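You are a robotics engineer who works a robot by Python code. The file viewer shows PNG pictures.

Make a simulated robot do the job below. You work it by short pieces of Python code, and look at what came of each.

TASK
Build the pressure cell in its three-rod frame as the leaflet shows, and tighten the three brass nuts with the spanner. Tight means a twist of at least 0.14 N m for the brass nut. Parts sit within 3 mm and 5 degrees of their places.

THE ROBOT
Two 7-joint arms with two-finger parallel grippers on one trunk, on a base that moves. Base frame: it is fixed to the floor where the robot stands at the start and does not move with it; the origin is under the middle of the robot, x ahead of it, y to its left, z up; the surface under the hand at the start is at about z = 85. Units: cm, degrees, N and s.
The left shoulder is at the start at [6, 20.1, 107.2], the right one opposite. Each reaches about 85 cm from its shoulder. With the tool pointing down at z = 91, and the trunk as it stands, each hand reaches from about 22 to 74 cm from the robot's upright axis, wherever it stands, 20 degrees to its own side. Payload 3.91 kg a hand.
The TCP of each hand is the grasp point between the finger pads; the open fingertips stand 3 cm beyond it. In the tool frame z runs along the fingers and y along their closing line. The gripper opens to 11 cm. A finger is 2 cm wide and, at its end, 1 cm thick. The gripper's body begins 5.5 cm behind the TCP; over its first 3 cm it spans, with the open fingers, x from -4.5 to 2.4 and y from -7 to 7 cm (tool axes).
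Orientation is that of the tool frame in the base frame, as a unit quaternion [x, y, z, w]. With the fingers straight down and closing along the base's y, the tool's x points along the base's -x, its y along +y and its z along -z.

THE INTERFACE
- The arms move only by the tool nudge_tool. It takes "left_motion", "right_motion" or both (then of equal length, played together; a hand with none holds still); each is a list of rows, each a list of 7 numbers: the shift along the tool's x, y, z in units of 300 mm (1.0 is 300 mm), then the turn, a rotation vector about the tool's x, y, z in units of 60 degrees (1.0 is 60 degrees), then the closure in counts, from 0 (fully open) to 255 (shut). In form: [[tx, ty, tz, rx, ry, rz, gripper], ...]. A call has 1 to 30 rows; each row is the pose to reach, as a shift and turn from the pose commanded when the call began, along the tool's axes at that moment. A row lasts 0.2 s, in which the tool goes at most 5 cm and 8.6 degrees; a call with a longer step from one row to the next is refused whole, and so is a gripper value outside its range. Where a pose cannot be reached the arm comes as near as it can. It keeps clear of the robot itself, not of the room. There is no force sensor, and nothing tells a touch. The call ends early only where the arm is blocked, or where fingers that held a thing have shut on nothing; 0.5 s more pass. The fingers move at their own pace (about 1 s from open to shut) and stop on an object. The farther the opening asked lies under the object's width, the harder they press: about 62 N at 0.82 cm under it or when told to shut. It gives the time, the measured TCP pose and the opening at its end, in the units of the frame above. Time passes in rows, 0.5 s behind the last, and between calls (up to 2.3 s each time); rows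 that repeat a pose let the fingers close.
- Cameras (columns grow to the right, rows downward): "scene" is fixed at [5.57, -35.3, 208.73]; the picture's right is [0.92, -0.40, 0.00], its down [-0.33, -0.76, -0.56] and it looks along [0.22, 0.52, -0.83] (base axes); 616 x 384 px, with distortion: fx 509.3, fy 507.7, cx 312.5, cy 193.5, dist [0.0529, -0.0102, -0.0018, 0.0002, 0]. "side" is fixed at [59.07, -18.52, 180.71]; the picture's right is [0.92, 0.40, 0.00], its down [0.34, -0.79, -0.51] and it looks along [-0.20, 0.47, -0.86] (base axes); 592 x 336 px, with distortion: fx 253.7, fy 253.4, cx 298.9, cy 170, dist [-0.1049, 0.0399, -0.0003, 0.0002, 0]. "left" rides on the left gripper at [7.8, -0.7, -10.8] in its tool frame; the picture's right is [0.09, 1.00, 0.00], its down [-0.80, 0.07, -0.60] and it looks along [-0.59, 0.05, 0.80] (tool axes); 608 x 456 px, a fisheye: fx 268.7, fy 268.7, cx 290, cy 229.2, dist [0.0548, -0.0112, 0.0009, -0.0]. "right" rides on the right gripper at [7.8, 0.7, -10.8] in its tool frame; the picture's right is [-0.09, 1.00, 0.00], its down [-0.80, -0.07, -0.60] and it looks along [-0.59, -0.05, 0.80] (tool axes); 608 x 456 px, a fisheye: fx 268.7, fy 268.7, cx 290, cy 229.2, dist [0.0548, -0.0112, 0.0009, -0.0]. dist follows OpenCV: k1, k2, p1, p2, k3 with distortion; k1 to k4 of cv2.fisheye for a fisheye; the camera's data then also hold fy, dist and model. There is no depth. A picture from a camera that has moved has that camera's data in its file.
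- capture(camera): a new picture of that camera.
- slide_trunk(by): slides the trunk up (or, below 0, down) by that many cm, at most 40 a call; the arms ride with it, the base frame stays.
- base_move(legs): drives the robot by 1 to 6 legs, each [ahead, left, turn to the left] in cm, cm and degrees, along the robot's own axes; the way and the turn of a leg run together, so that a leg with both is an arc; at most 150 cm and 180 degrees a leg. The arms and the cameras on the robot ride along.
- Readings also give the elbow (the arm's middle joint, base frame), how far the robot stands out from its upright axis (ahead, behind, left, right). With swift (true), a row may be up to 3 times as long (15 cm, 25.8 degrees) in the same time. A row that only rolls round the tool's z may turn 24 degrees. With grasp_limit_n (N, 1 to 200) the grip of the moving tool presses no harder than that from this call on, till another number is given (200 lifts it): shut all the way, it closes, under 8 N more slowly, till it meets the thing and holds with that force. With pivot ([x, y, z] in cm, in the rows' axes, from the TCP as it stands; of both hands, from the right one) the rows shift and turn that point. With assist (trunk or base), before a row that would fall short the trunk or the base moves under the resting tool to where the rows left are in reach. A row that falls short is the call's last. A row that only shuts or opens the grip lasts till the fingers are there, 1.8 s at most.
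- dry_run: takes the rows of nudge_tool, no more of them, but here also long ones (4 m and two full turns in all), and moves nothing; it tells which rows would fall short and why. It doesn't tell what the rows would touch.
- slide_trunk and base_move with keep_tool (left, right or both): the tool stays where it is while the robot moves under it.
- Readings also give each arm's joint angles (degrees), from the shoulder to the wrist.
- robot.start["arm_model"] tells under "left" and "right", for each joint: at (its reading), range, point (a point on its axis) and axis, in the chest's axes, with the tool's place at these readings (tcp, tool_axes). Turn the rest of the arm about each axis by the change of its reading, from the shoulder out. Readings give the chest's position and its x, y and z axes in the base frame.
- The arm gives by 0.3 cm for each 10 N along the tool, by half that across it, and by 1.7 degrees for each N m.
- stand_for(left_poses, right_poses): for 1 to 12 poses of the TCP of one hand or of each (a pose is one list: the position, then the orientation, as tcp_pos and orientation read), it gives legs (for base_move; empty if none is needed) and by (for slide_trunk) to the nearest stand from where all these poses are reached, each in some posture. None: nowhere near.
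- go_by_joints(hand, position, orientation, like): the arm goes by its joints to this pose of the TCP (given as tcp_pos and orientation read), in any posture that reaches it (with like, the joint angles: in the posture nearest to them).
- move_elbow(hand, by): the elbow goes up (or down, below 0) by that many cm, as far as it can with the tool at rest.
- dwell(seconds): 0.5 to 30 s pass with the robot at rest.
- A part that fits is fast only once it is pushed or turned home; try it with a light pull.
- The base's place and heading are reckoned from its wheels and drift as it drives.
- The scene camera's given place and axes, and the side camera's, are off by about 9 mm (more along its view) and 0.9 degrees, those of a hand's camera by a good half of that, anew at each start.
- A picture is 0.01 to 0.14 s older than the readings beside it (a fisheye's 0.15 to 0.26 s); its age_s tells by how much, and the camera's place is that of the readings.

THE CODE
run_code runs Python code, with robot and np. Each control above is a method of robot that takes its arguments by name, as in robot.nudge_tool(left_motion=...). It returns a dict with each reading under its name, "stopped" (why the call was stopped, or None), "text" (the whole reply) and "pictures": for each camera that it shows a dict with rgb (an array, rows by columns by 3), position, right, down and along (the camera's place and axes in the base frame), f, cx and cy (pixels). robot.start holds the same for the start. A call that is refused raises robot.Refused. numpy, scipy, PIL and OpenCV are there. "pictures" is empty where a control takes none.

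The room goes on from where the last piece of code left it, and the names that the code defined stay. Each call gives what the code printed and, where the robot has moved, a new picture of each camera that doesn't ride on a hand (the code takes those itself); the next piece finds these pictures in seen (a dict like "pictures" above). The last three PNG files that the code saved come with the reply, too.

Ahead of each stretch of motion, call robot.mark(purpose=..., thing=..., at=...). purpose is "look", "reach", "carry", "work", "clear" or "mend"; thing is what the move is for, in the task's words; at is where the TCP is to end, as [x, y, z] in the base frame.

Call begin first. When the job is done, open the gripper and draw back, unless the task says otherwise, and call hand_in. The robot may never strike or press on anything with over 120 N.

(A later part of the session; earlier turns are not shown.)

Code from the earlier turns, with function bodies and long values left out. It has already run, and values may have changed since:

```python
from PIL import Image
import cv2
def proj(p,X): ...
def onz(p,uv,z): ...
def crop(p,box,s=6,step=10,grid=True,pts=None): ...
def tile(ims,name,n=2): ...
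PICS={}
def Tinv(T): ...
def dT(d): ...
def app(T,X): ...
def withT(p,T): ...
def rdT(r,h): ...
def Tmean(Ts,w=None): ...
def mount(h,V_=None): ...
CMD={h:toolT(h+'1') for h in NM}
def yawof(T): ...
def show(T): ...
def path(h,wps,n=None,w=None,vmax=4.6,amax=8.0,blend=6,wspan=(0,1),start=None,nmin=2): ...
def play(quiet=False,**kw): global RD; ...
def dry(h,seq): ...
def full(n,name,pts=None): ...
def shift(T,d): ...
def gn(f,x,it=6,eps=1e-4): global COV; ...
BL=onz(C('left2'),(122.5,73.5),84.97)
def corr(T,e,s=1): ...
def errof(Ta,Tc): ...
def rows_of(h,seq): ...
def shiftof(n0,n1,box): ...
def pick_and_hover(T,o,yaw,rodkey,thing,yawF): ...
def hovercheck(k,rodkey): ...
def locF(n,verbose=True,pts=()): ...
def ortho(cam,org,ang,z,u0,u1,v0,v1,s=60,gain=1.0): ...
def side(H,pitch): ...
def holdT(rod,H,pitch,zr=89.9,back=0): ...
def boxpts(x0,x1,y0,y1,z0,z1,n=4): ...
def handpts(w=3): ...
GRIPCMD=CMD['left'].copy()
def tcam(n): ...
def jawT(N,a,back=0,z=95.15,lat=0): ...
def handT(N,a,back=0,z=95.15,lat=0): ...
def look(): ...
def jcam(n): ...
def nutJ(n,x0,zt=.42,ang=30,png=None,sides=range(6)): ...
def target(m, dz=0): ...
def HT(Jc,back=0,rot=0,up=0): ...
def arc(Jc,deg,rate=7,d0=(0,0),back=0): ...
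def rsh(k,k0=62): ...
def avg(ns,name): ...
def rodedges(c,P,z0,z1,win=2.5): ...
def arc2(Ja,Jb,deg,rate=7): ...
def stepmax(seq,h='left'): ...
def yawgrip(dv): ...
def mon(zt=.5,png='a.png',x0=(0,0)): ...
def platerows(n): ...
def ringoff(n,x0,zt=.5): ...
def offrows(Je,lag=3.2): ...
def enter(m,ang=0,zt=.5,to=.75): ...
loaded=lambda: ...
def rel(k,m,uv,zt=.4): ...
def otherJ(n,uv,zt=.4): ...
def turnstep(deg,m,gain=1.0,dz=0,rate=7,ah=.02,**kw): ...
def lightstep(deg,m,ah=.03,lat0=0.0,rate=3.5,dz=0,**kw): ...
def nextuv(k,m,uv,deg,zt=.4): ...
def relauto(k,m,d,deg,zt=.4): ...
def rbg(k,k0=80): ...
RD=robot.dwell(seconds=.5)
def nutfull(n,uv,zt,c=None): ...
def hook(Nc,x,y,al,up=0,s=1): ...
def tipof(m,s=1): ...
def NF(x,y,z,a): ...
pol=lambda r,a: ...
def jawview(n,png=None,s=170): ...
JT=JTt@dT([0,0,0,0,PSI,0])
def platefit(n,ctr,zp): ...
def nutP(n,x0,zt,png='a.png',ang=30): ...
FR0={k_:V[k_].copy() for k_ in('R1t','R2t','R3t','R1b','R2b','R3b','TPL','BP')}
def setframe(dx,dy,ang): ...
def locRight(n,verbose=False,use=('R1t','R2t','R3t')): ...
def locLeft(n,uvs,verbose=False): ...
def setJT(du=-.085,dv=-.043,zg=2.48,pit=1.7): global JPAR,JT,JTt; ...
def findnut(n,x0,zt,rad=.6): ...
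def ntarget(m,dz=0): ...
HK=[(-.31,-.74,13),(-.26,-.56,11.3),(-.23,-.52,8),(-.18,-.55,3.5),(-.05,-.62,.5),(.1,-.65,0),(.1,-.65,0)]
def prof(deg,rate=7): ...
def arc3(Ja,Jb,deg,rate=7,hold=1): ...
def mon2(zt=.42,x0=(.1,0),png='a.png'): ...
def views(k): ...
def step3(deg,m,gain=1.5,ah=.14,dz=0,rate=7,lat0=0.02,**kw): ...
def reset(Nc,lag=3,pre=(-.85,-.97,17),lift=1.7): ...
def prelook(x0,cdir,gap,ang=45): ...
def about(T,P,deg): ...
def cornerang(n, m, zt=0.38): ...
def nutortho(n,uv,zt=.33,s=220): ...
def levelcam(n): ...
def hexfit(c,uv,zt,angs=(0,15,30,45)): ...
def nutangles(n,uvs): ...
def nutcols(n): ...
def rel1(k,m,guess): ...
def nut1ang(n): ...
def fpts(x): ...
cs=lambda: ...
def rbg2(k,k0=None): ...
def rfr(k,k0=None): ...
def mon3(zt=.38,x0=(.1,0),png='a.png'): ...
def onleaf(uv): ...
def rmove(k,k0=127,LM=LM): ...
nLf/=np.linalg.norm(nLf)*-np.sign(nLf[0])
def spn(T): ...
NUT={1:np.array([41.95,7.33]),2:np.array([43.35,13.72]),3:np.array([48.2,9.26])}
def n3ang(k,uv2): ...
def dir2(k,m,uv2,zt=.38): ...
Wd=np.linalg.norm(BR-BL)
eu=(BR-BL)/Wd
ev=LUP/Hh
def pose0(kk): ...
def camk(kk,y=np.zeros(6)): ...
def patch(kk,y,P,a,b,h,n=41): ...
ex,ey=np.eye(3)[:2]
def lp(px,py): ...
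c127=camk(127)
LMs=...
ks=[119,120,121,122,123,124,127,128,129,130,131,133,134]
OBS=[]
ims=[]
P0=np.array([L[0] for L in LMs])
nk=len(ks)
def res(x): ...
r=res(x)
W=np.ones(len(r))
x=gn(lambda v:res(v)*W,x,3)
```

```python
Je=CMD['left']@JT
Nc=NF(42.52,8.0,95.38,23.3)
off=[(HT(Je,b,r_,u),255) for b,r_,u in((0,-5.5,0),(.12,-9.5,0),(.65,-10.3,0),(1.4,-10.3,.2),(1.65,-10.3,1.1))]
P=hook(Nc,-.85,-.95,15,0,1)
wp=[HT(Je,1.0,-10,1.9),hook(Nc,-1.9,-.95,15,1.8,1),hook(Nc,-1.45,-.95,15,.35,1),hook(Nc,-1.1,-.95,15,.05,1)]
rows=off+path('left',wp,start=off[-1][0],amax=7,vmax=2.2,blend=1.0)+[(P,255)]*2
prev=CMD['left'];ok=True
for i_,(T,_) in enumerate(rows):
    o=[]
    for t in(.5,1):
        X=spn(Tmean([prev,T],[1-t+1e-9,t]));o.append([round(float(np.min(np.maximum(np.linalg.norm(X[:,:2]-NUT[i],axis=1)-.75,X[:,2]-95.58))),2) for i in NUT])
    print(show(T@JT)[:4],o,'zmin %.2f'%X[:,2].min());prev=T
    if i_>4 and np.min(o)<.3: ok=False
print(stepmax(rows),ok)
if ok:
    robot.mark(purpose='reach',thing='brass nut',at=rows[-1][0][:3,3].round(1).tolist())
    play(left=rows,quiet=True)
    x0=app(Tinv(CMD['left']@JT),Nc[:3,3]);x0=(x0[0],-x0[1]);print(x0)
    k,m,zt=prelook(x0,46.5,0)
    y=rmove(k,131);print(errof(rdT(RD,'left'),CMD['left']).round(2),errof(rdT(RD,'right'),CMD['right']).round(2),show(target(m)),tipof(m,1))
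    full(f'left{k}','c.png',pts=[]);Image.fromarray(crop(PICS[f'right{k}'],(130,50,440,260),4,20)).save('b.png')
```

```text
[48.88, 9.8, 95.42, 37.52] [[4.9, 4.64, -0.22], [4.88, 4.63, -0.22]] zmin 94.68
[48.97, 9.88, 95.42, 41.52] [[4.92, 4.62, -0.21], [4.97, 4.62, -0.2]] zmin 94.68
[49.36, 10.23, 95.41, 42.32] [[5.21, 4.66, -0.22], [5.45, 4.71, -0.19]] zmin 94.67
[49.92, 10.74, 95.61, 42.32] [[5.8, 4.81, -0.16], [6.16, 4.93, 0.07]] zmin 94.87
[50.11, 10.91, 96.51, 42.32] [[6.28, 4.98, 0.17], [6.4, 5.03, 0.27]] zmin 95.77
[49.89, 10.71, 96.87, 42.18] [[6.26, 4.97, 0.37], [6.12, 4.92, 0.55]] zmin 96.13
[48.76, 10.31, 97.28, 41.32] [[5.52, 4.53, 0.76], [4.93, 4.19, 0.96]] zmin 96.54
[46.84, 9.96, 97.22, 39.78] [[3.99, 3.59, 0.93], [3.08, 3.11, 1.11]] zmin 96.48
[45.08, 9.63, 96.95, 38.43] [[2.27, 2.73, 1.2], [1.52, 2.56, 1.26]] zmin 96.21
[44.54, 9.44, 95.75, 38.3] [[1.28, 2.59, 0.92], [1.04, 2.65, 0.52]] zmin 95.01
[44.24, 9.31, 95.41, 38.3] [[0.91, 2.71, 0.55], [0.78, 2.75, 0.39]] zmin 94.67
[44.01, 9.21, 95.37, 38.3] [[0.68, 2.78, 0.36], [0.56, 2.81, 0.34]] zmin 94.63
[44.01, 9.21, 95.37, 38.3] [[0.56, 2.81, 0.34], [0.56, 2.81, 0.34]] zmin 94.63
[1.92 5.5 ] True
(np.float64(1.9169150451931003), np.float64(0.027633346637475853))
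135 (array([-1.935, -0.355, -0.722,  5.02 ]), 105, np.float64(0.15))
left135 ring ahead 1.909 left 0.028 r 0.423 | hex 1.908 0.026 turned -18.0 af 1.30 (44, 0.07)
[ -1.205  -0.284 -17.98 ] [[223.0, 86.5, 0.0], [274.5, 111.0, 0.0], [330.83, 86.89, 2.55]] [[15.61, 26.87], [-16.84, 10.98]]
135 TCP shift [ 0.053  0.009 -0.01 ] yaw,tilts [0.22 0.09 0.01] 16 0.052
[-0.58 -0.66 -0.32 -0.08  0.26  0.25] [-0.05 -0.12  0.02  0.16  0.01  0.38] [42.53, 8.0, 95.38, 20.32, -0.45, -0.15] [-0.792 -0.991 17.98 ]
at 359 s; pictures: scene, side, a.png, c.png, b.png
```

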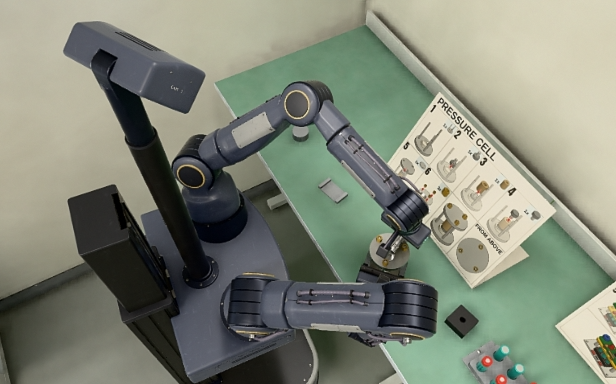

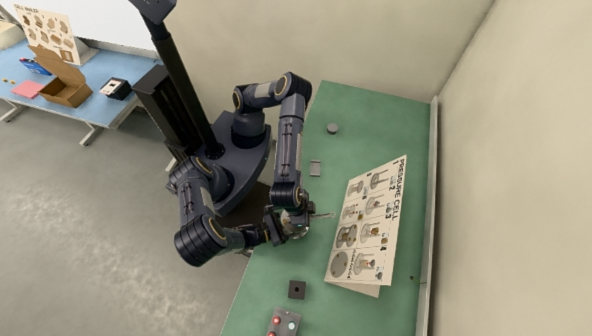

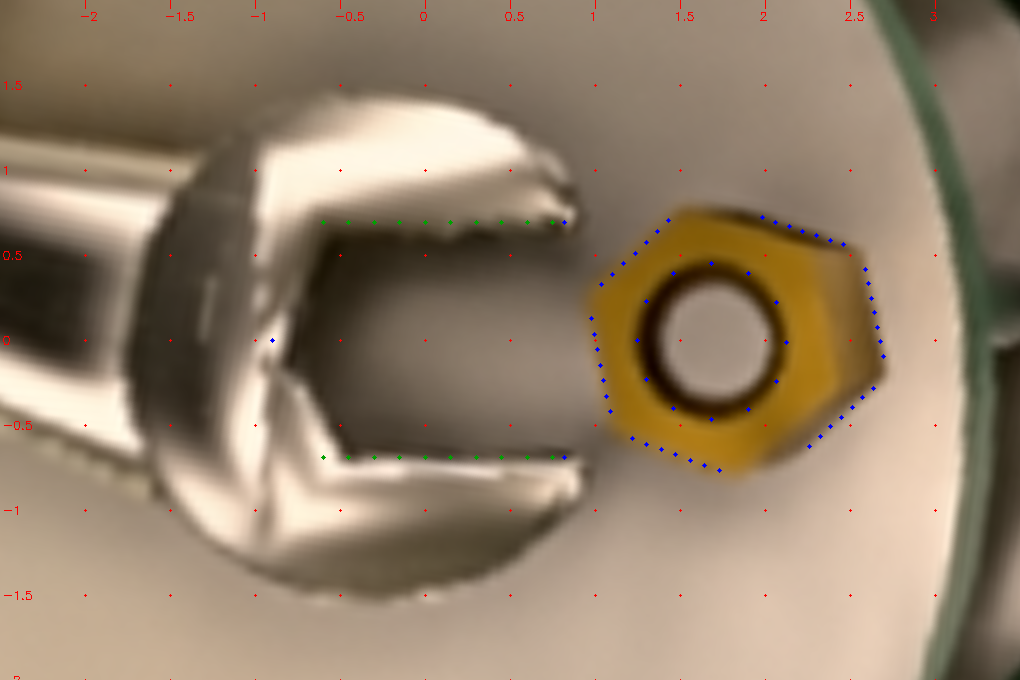

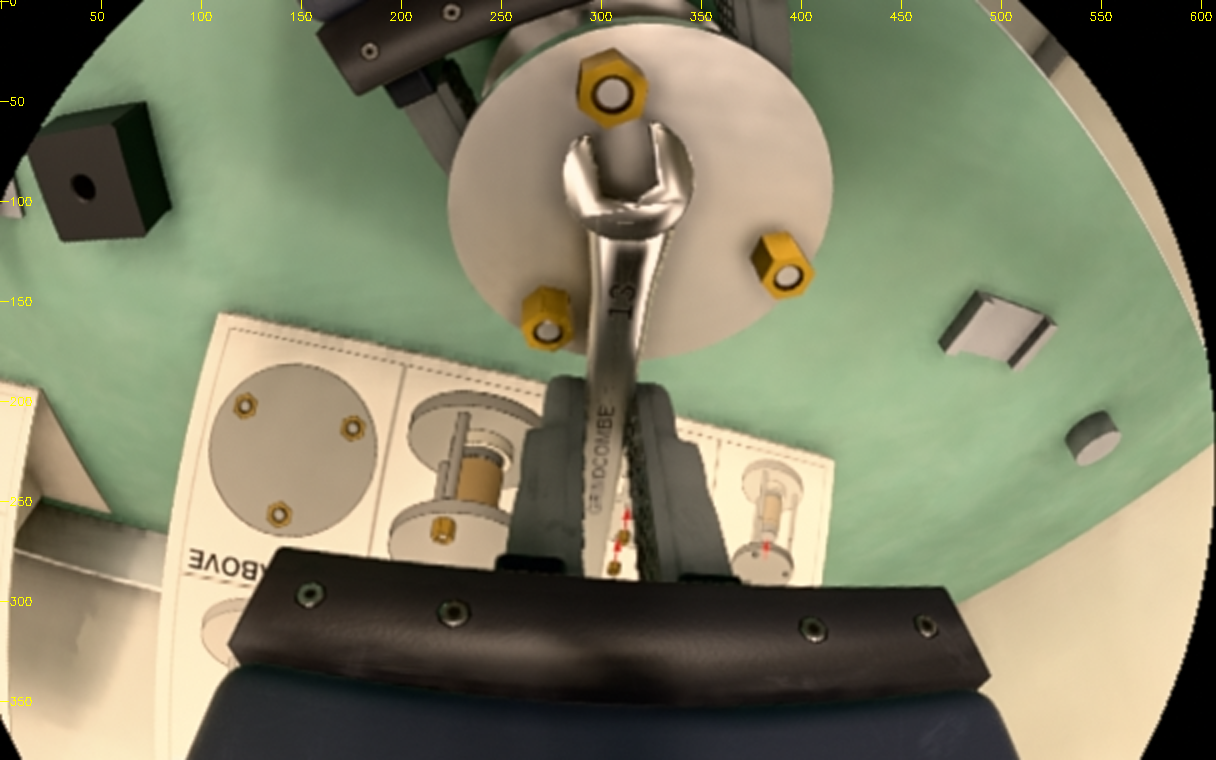

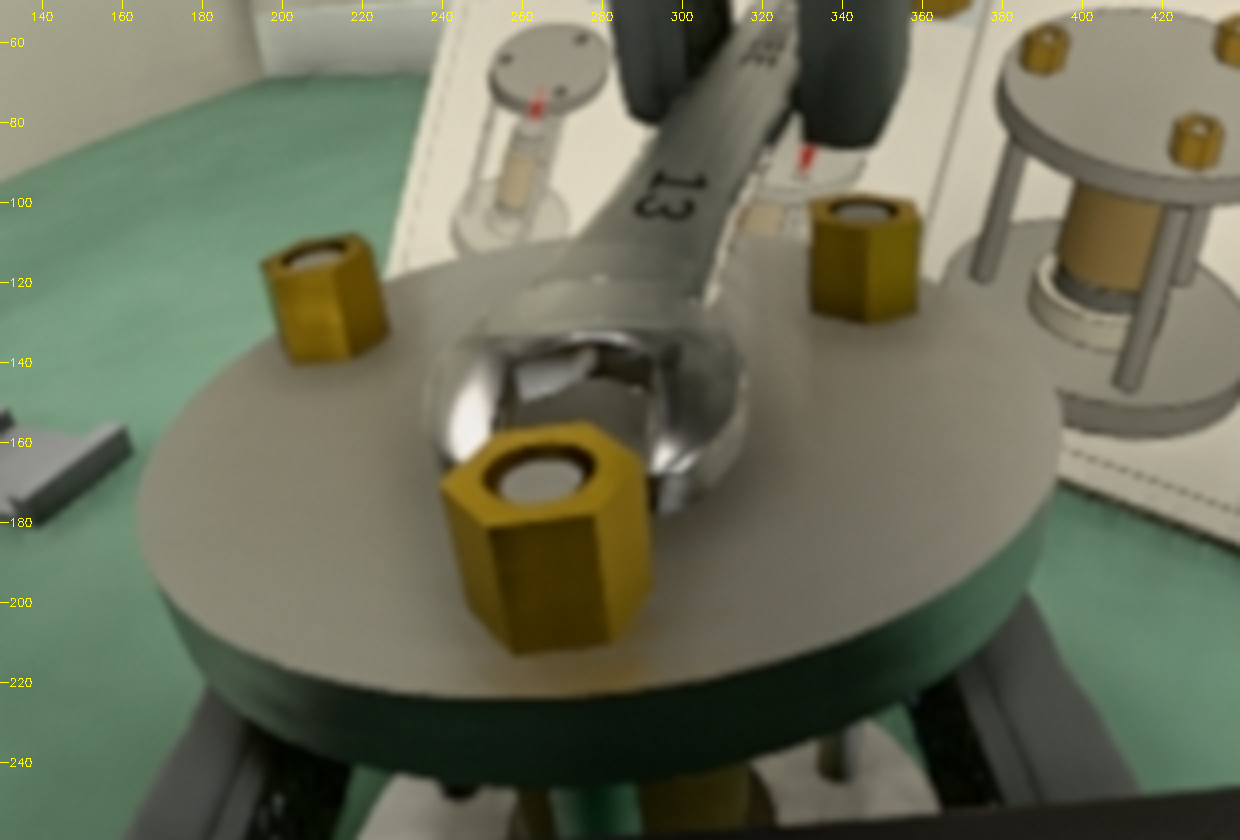

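```python
fa,F=nutangles(f'left{k}',{'1':(306,47),'2':(394,138),'3':(273,165)});KF=k
Nc=NF(42.53,8.0,95.42,20.9)
rows=[(hook(Nc,*p,0,1),255) for p in [(-.5,-.87,15)]+HK[:-1]]
rows+=[(HT(Nc,.4,0),255),(HT(Nc,.22,2),255),(HT(Nc,.17,6),255),(HT(Nc,.17,9),255),(HT(Nc,.17,10.5),255)];rows+=rows[-1:]*2
print(stepmax(rows))
robot.mark(purpose='work',thing='brass nut',at=rows[-1][0][:3,3].round(1).tolist())
play(left=rows,quiet=True)
k,m=mon3(x0=(.2,0));y=rmove(k,KF);full(f'left{k}','c.png',pts=[]);g1=rel1(k,m,-121)
```

```text
left135 frame 14.5 {'1': (np.float64(35.7), 44, np.float64(0.07)), '2': (np.float64(29.0), 44, np.float64(0.08)), '3': (np.float64(56.1), 42, np.float64(0.11))}
[0.52 4.5 ]
left136 ring ahead 0.167 left 0.004 r 0.421 | hex 0.191 0.031 turned 0.8 af 1.26 (42, 0.23)
136 a 10.4 rd-cmd [-0.5  -0.56 -0.13  0.58  0.65 -0.02] pivot [42.53  8.  ] w 1.27 7.32 R [-0.04 -0.15  0.02 -0.53 -0.03  0.31] 
 bg [[-1.85, -0.38], [-2.83, 1.44], [-2.43, 1.3]] frame [[0.18, -1.43], [-1.15, -1.27], [-2.46, -0.61]]
136 TCP shift [ 0.008 -0.017  0.007] yaw,tilts [-0.57 -0.04 -0.01] 16 0.053
other nut dir -117.15, minus spanner yaw -117.19, corner 4.0, minus nut -121.1
at 362 s; pictures: scene, side, a.png, b.png, c.png
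```

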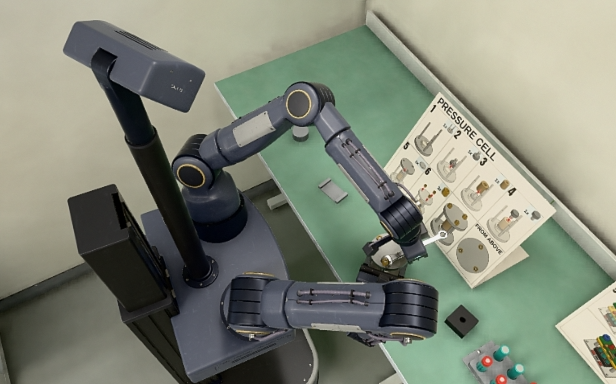

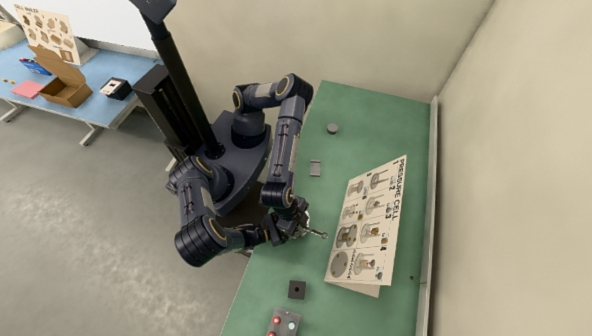

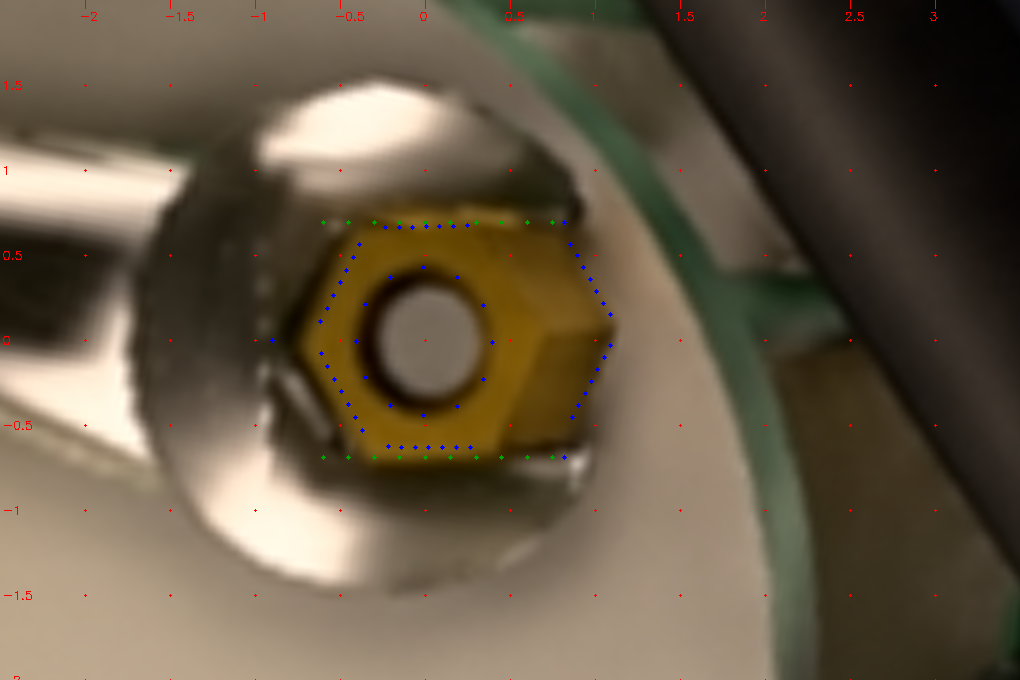

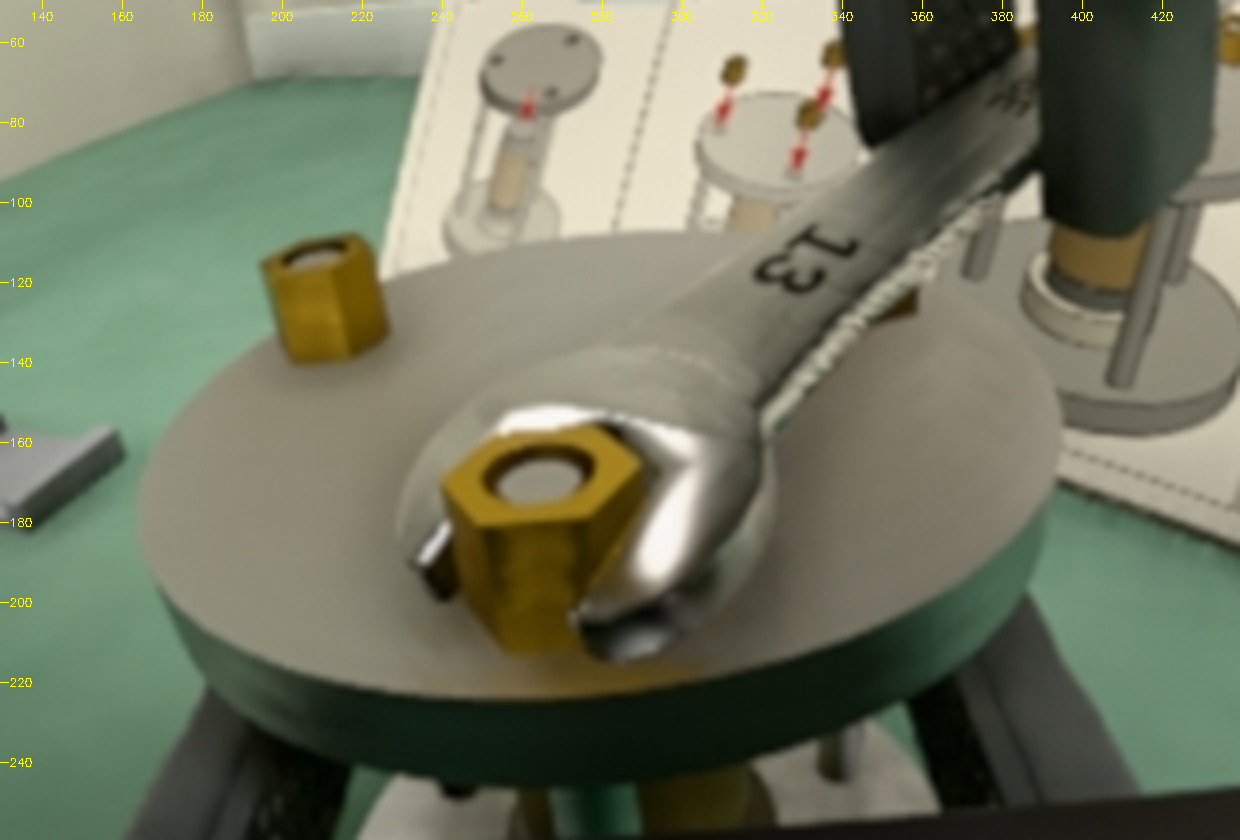

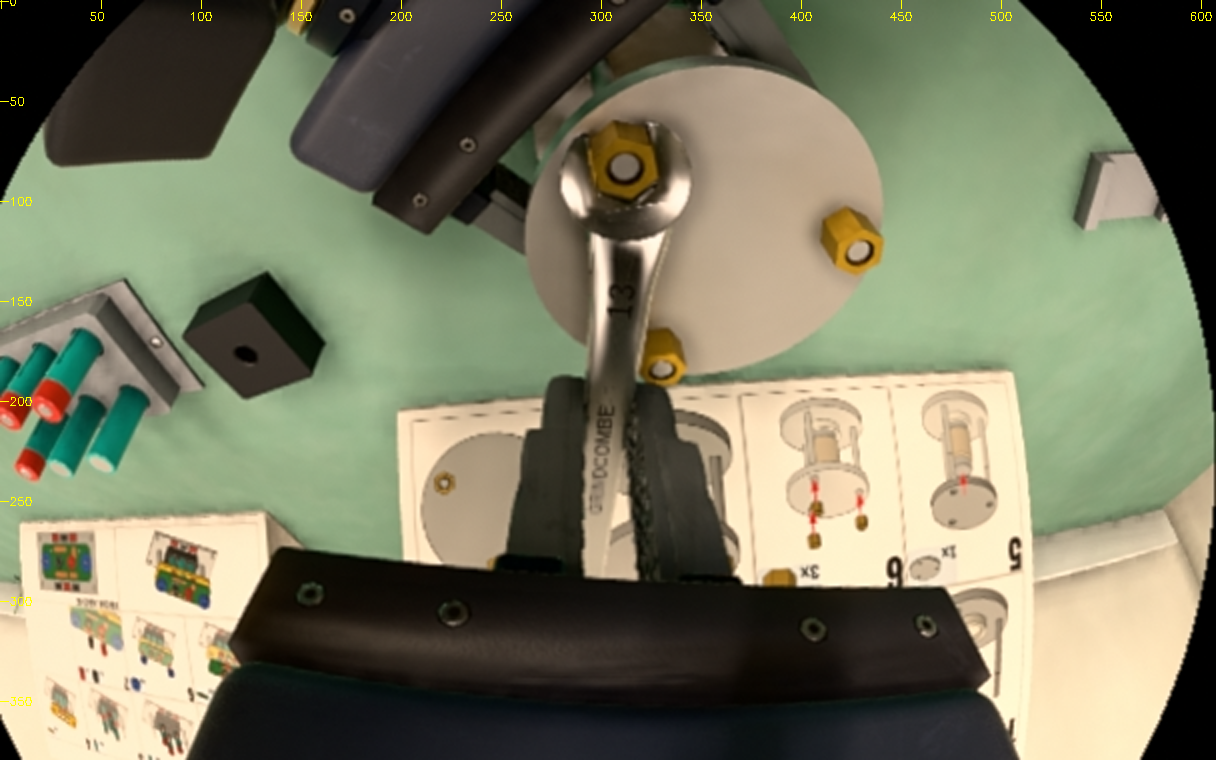

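```python
from scipy.spatial import cKDTree
tR=cKDTree(app(rdT(RD,'right'),handpts(7.3)))
Ja=CMD['left']@JT
for d_ in(0,10,20,30,40,50,60,70):
    T=HT(Ja,0,d_);print(round(yawof(T@JT)),tR.query(app(T,handpts(1.3))-[.58,.66,.2])[0].min().round(2),tR.query(spn(T))[0].min().round(2))
rows=arc3(Ja,Ja,11,rate=5,hold=2)
robot.mark(purpose='work',thing='brass nut',at=rows[-1][0][:3,3].round(1).tolist())
play(left=rows,quiet=True)
k,m=mon3(x0=(.2,0));y=rmove(k,KF);full(f'left{k}','c.png',pts=[]);g1=rel1(k,m,g1+4)
```

```text
10 3.16 1.5
0 2.82 1.5
-10 2.11 1.48
-20 1.31 1.53
-30 1.06 1.61
-40 0.88 1.61
-50 0.87 1.55
-60 1.12 1.55
left137 ring ahead 0.170 left 0.031 r 0.420 | hex 0.204 0.039 turned -1.1 af 1.26 (38, 0.24)
137 a -0.6 rd-cmd [-0.36 -0.66 -0.15  0.74  0.58 -0.06] pivot [42.53  8.  ] w 1.27 7.32 R [ 0.01 -0.42  0.14 -1.34 -0.02  0.35] 
 bg [[-5.69, -2.35], [-6.24, 3.29], [10.62, -6.65]] frame [[0.11, -1.34], [-0.9, -1.3], [-2.47, -0.72]]
137 TCP shift [ 0.015 -0.066  0.02 ] yaw,tilts [-1.53 -0.06 -0.06] 11 0.097
other nut dir -107.33, minus spanner yaw -107.59, corner 4.0, minus nut -111.3
at 363 s; pictures: scene, side, a.png, b.png, c.png
```

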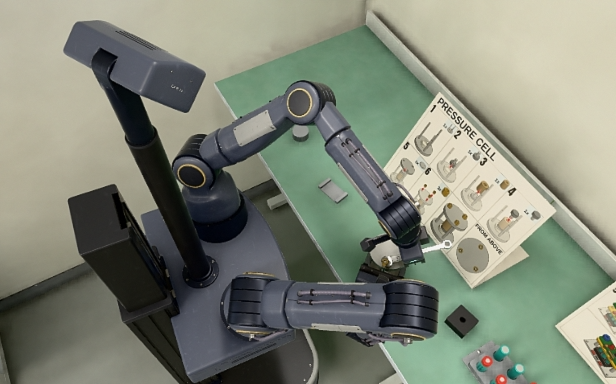

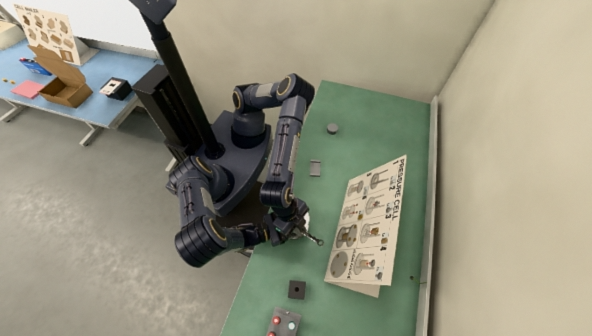

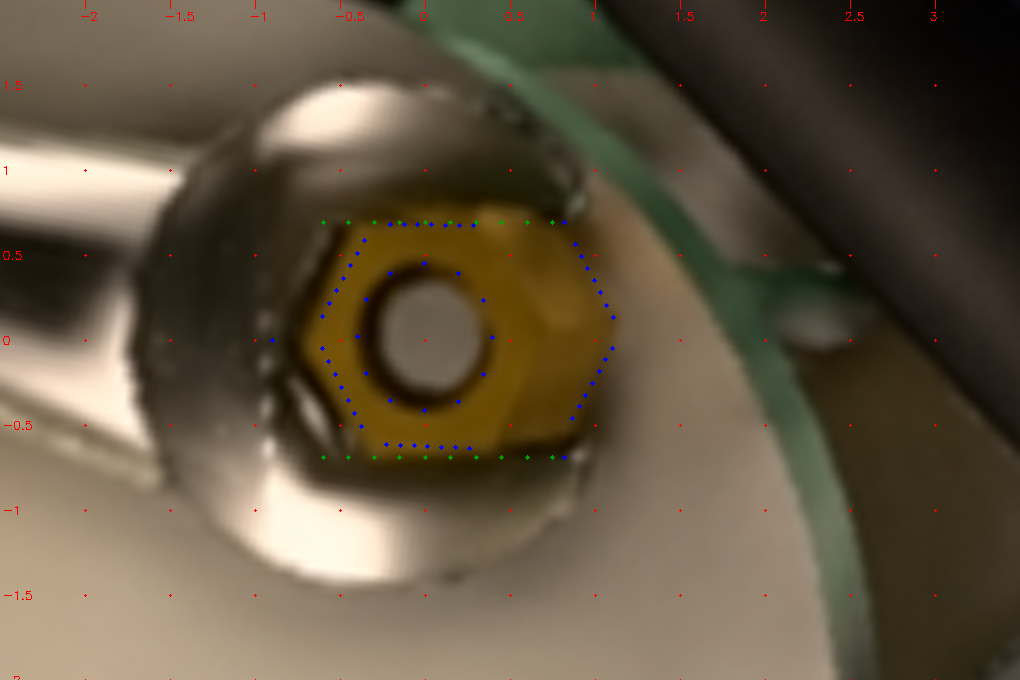

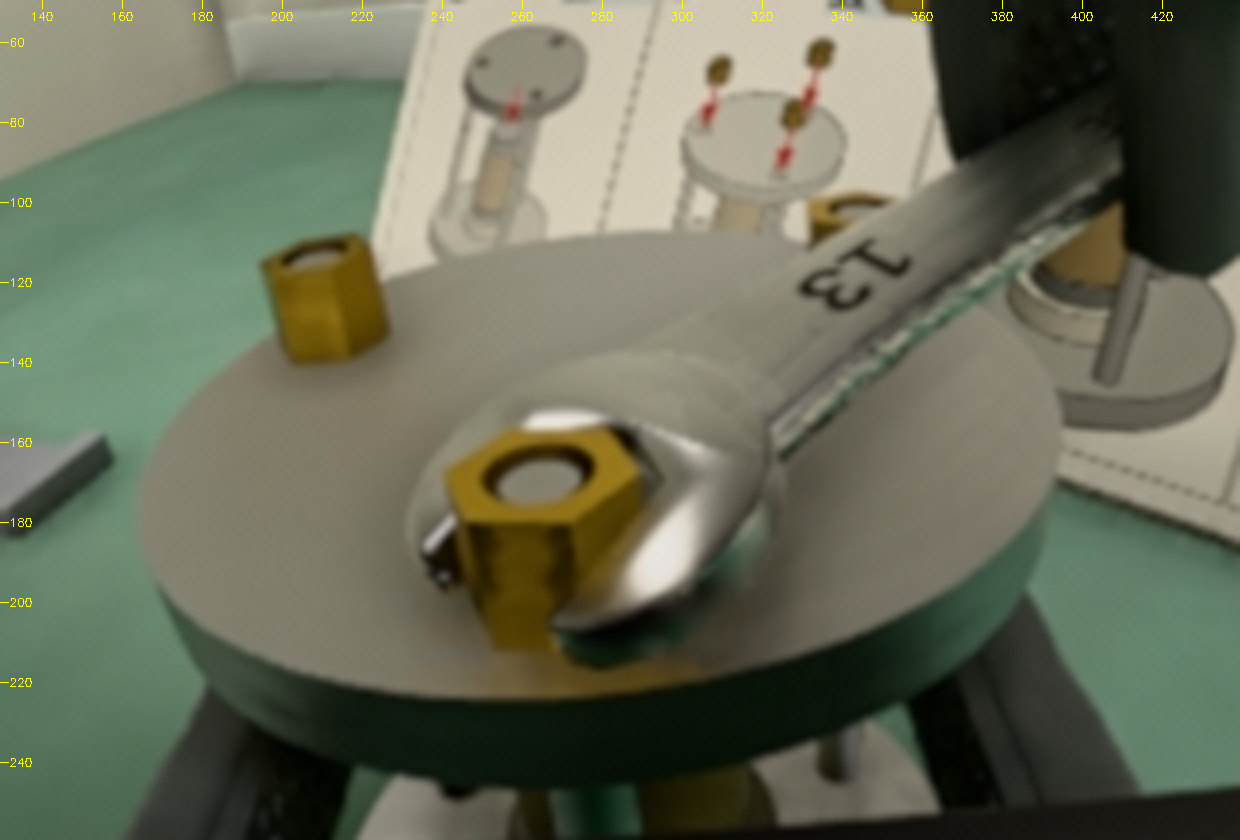

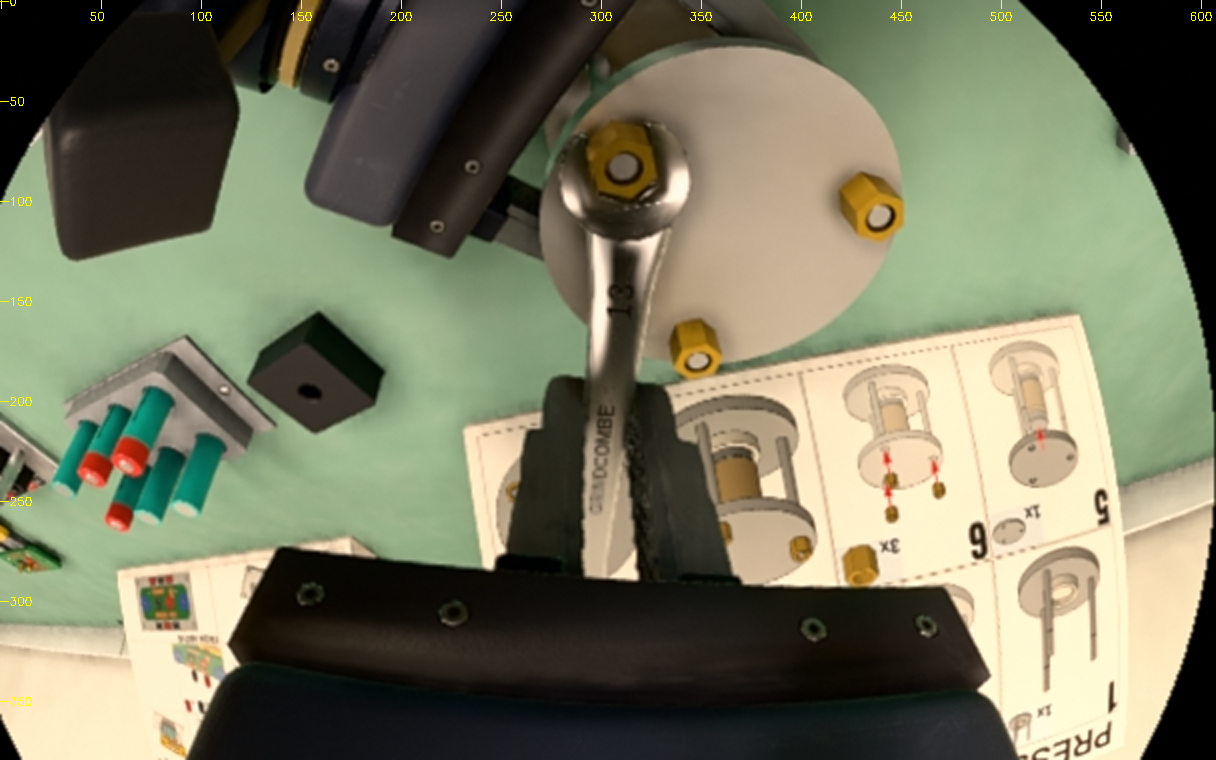

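```python
print(show(GRIPCMD) if np.shape(GRIPCMD)==(4,4) else GRIPCMD)
G=GRIPCMD
near=[n for n,p in PICS.items() if p.get('cam')=='left' and 'Tcmd' in p and np.linalg.norm(p['Tcmd'][:2,3]-G[:2,3])<3]
for n in near: print(n,show(PICS[n]['Tcmd']),PICS[n]['w'],errof(PICS[n]['Trd'],PICS[n]['Tcmd']).round(2),np.round(PICS[n]['q'],0))
tile([crop(PICS[n],(150,30,450,330),2,50) for n in near[-4:]],'a.png')
ctr=np.mean([F[i][0] for i in F],0);print(ctr,fa,[FR0[n][:2].round(2) for n in('R1t','R2t','R3t')])
for ang in(24,21,18):
    T=shift(about(CMD['right'],ctr+[.15,.2],ang),np.r_[np.array([43.38,10.75])-ctr,0]);print(show(T));dry('right',path('right',[T],n=6))
```

```text
[42.48, 38.71, 88.73, -69.22, -0.56, -0.13]
left56 [42.46, 38.5, 92.55, -69.1, -0.35, -0.1] 3.38 [-0.44 -0.26 -0.07 -0.28  0.42  0.19] [  9.  52.  51. 110. -62.  67.   7.]
left57 [42.46, 38.5, 92.55, -69.1, -0.35, -0.1] 3.38 [-0.37 -0.63 -0.15 -0.28  0.42  0.19] [ 25.  44.  53. 116. -61.  64.  -5.]
left58 [42.48, 38.71, 88.73, -69.22, -0.56, -0.13] 3.38 [-0.3  -0.64 -0.23 -0.1   0.62  0.22] [ 24.  48.  48. 117. -67.  60.  -2.]
left59 [42.48, 38.71, 88.73, -69.22, -0.56, -0.13] 1.29 [-0.29 -0.69 -0.21 -0.26  0.3   0.16] [ 24.  48.  48. 117. -67.  60.  -2.]
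[44.61417426  9.92347719] 14.50747247702263 [array([42.03,  7.21]), array([40.99, 13.7 ]), array([47.13, 11.35])]
[43.3, 10.74, 90.47, -108.93, 19.43, 53.28]
every row is in reach
[43.29, 10.76, 90.47, -111.93, 22.19, 52.19]
every row is in reach
[43.28, 10.77, 90.47, -114.93, 24.89, 50.96]
every row is in reach
at 363 s; pictures: scene, side, a.png
```

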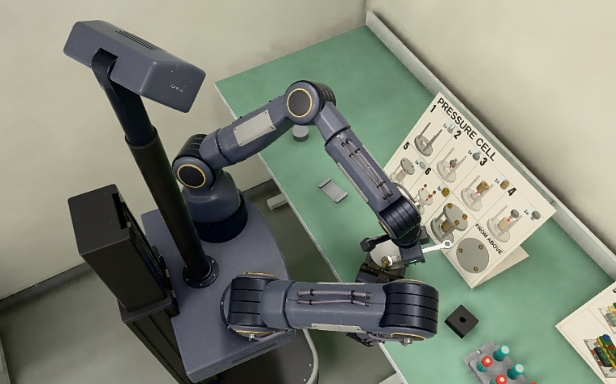

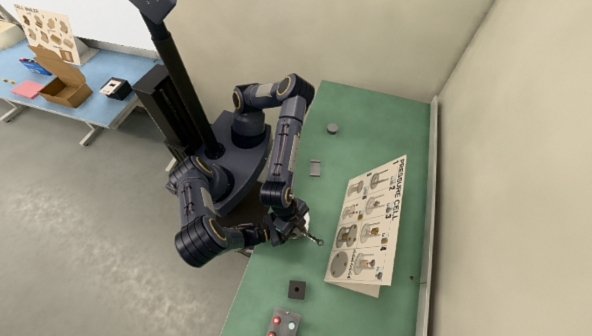

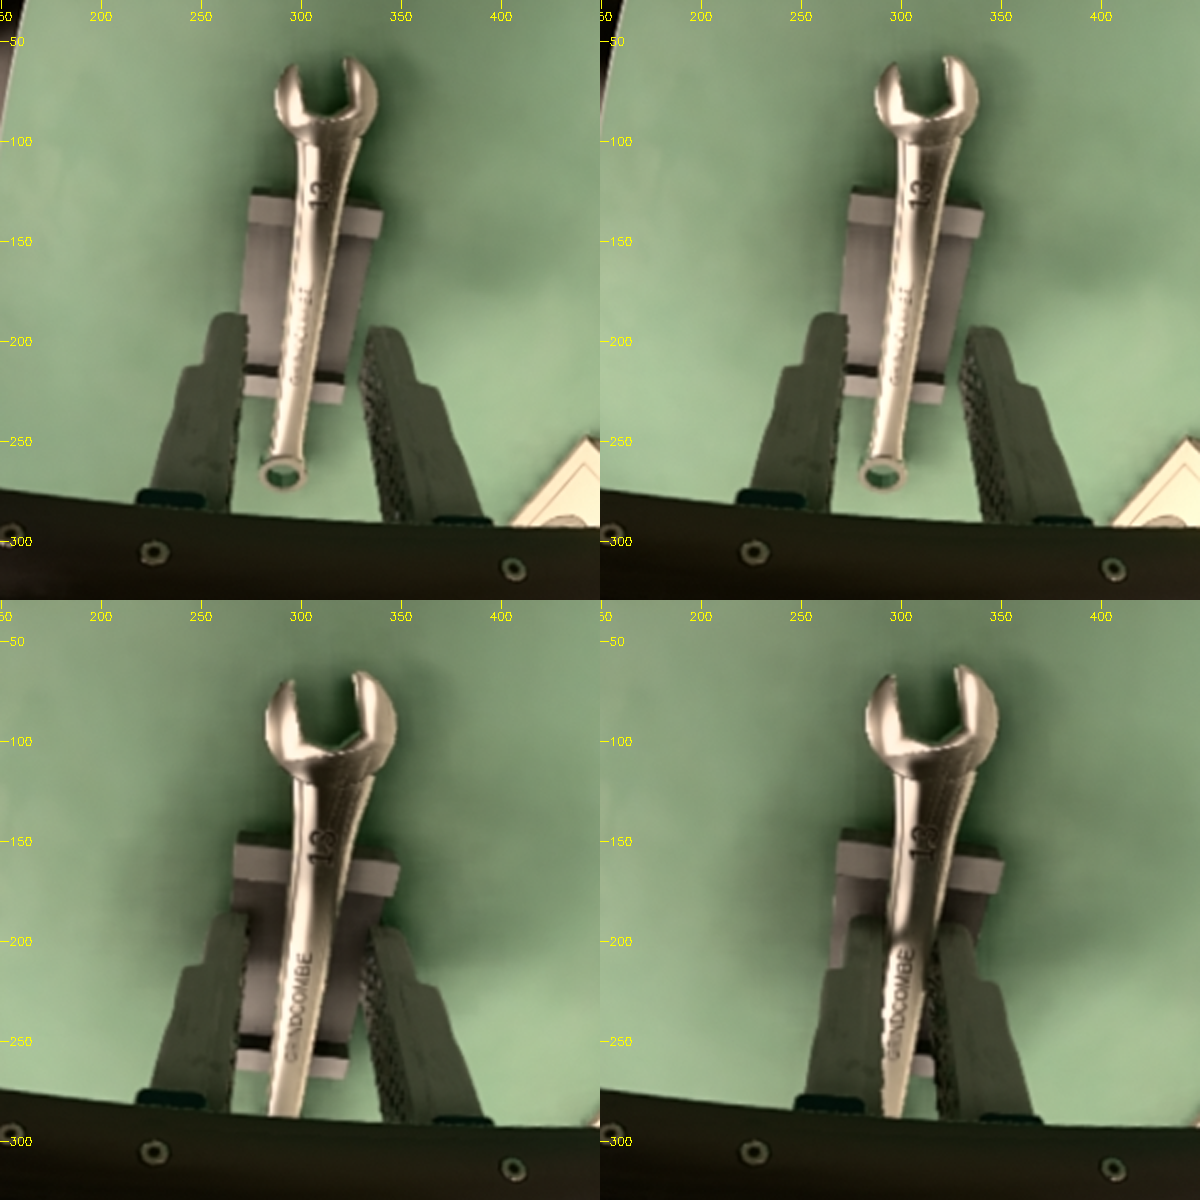

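```python
Je=CMD['left']@JT
PUT=shift(G@dT([0,0,2.2,0,0,0])@Tinv(dT([-.075,0,2.48,0,1.7,0])),[0,0,.04]);print(show(PUT))
off=[(HT(Je,b,r_,u),255) for b,r_,u in((0,-3.5,0),(.15,-5.5,0),(.65,-5.8,0),(1.4,-5.8,.2),(1.75,-5.8,1.2))]
W1=HT(Je,1.5,-3,4.2)
W2=Tmean([W1,PUT],[.2,.8]);W2[:3,3]=[43.3,33,99]
L=off+path('left',[W1,W2,shift(PUT,[0,0,5]),shift(PUT,[0,0,.6])],start=off[-1][0],blend=5)+[(shift(PUT,[0,0,.15]),255),(PUT,255),(PUT,255)]
TB=shift(about(CMD['right'],ctr+[.15,.2],24.5),np.r_[np.array([43.38,10.75])-ctr,0])
Rr=[(CMD['right'],255)]*7+path('right',[TB],n=8);Rr+=Rr[-1:]*(len(L)-len(Rr))
for (T,_),(T2,_) in zip(L,Rr):
    X=spn(T);tR=cKDTree(app(T2,handpts(7.3)))
    print(show(T),'frame %.1f'%np.min(np.maximum(np.linalg.norm(X[:,:2]-[44,10.4],axis=1)-5.8,X[:,2]-95.58)),'leaf %.1f'%((X-BL)@nLf).min(),'right %.1f %.1f'%(tR.query(app(T,handpts(1.3)))[0].min(),tR.query(X)[0].min()))
print(stepmax(L),stepmax(Rr,'right'))
print(robot.dry_run(left_motion=rows_of('left',L),right_motion=rows_of('right',Rr))['text'])
```

```text
[42.43, 38.85, 89.04, -69.2, 0.05, -1.72]
[48.43, 6.84, 99.63, -13.39, 17.41, 0.3] frame -0.9 leaf 9.8 right 3.5 1.4
[48.62, 7.05, 99.63, -11.4, 17.38, 0.93] frame -0.9 leaf 9.6 right 3.6 1.4
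[49.12, 7.13, 99.62, -11.1, 17.38, 1.02] frame -0.9 leaf 9.1 right 3.6 1.5
[49.87, 7.2, 99.82, -11.1, 17.38, 1.02] frame -0.7 leaf 8.6 right 3.6 2.0
[50.23, 7.23, 100.81, -11.1, 17.38, 1.02] frame 0.3 leaf 8.8 right 4.6 2.9
[50.13, 7.11, 101.86, -12.08, 17.39, 0.71] frame 1.3 leaf 9.4 right 5.6 3.7
[49.64, 8.13, 103.49, -16.02, 16.83, -0.22] frame 3.0 leaf 10.6 right 6.3 5.7
[48.62, 12.08, 102.85, -23.07, 14.89, -1.33] frame 2.6 leaf 11.0 right 6.4 6.8
[47.59, 16.14, 102.11, -30.12, 12.77, -2.18] frame 2.2 leaf 11.4 right 8.2 7.1
[46.56, 20.2, 101.36, -37.13, 10.55, -2.76] frame 2.5 leaf 12.0 right 8.6 8.0
[45.52, 24.26, 100.61, -44.1, 8.25, -3.05] frame 4.3 leaf 12.7 right 10.2 9.5
[44.49, 28.32, 99.86, -51.07, 5.93, -3.05] frame 5.6 leaf 13.5 right 12.7 10.7
[43.54, 32.25, 98.8, -57.82, 3.69, -2.78] frame 7.7 leaf 14.1 right 15.9 11.9
[42.89, 35.73, 96.68, -63.82, 1.74, -2.31] frame 10.2 leaf 14.0 right 17.7 12.9
[42.51, 38.32, 93.65, -68.28, 0.33, -1.83] frame 12.4 leaf 13.2 right 18.6 14.4
[42.43, 38.85, 90.71, -69.2, 0.05, -1.72] frame 12.8 leaf 11.9 right 18.0 15.1
[42.43, 38.85, 89.64, -69.2, 0.05, -1.72] frame 12.8 leaf 11.4 right 17.8 15.2
[42.43, 38.85, 89.19, -69.2, 0.05, -1.72] frame 12.8 leaf 11.1 right 17.7 15.3
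[42.43, 38.85, 89.04, -69.2, 0.05, -1.72] frame 12.8 leaf 11.1 right 17.6 15.3
[42.43, 38.85, 89.04, -69.2, 0.05, -1.72] frame 12.8 leaf 11.1 right 17.6 15.3
[4.25 7.39] [0.23 4.08]
every row is in reach
at 363 s; pictures: scene, side
```

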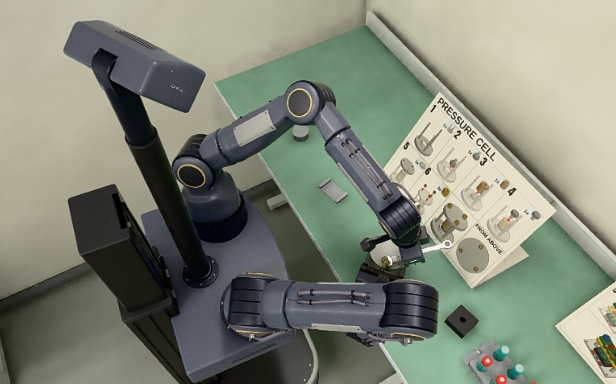

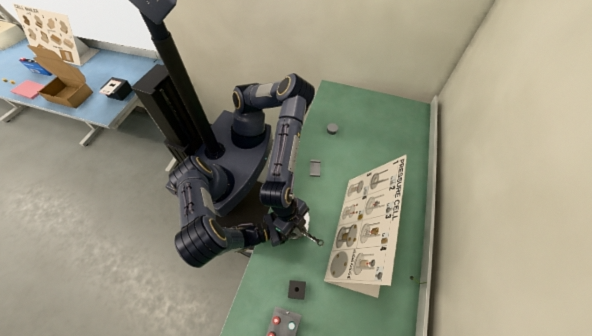

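```python
robot.mark(purpose='carry',thing='spanner',at=PUT[:3,3].round(1).tolist())
play(left=L,right=Rr)
k=look();full(f'left{k}','a.png',pts=[]);full(f'right{k}','b.png',pts=[])
tile([crop(PICS[n],(200,30,420,330),2.7,50) for n in('left59',f'left{k}')],'c.png')
print(errof(rdT(RD,'left'),CMD['left']).round(2),errof(rdT(RD,'right'),CMD['right']).round(2))
```

```text
left cmd [42.43, 38.85, 89.04, -69.2, 0.05, -1.72] rd [42.25, 38.18, 88.81, -69.64, 0.57, -1.79] d [-0.18 -0.67 -0.23] w 1.27 q [23.3, 45.3, 45.5, 117.5, -64.6, 55.6, -4.2]
right cmd [43.3, 10.74, 90.47, -108.43, 18.96, 53.45] rd [43.29, 10.63, 90.52, -111.14, 19.71, 53.23] d [-0.01 -0.11  0.05] w 7.32 q [23.4, 49.4, -11.3, 117.6, 78.0, 74.3, 5.0]
t 368.2 stopped None chest [2.89, 25.79, 107.09]
[-0.18 -0.67 -0.23 -0.42  0.53 -0.07] [-0.01 -0.11  0.05 -0.82 -0.13  0.41]
at 368 s; pictures: scene, side, a.png, b.png, c.png
```

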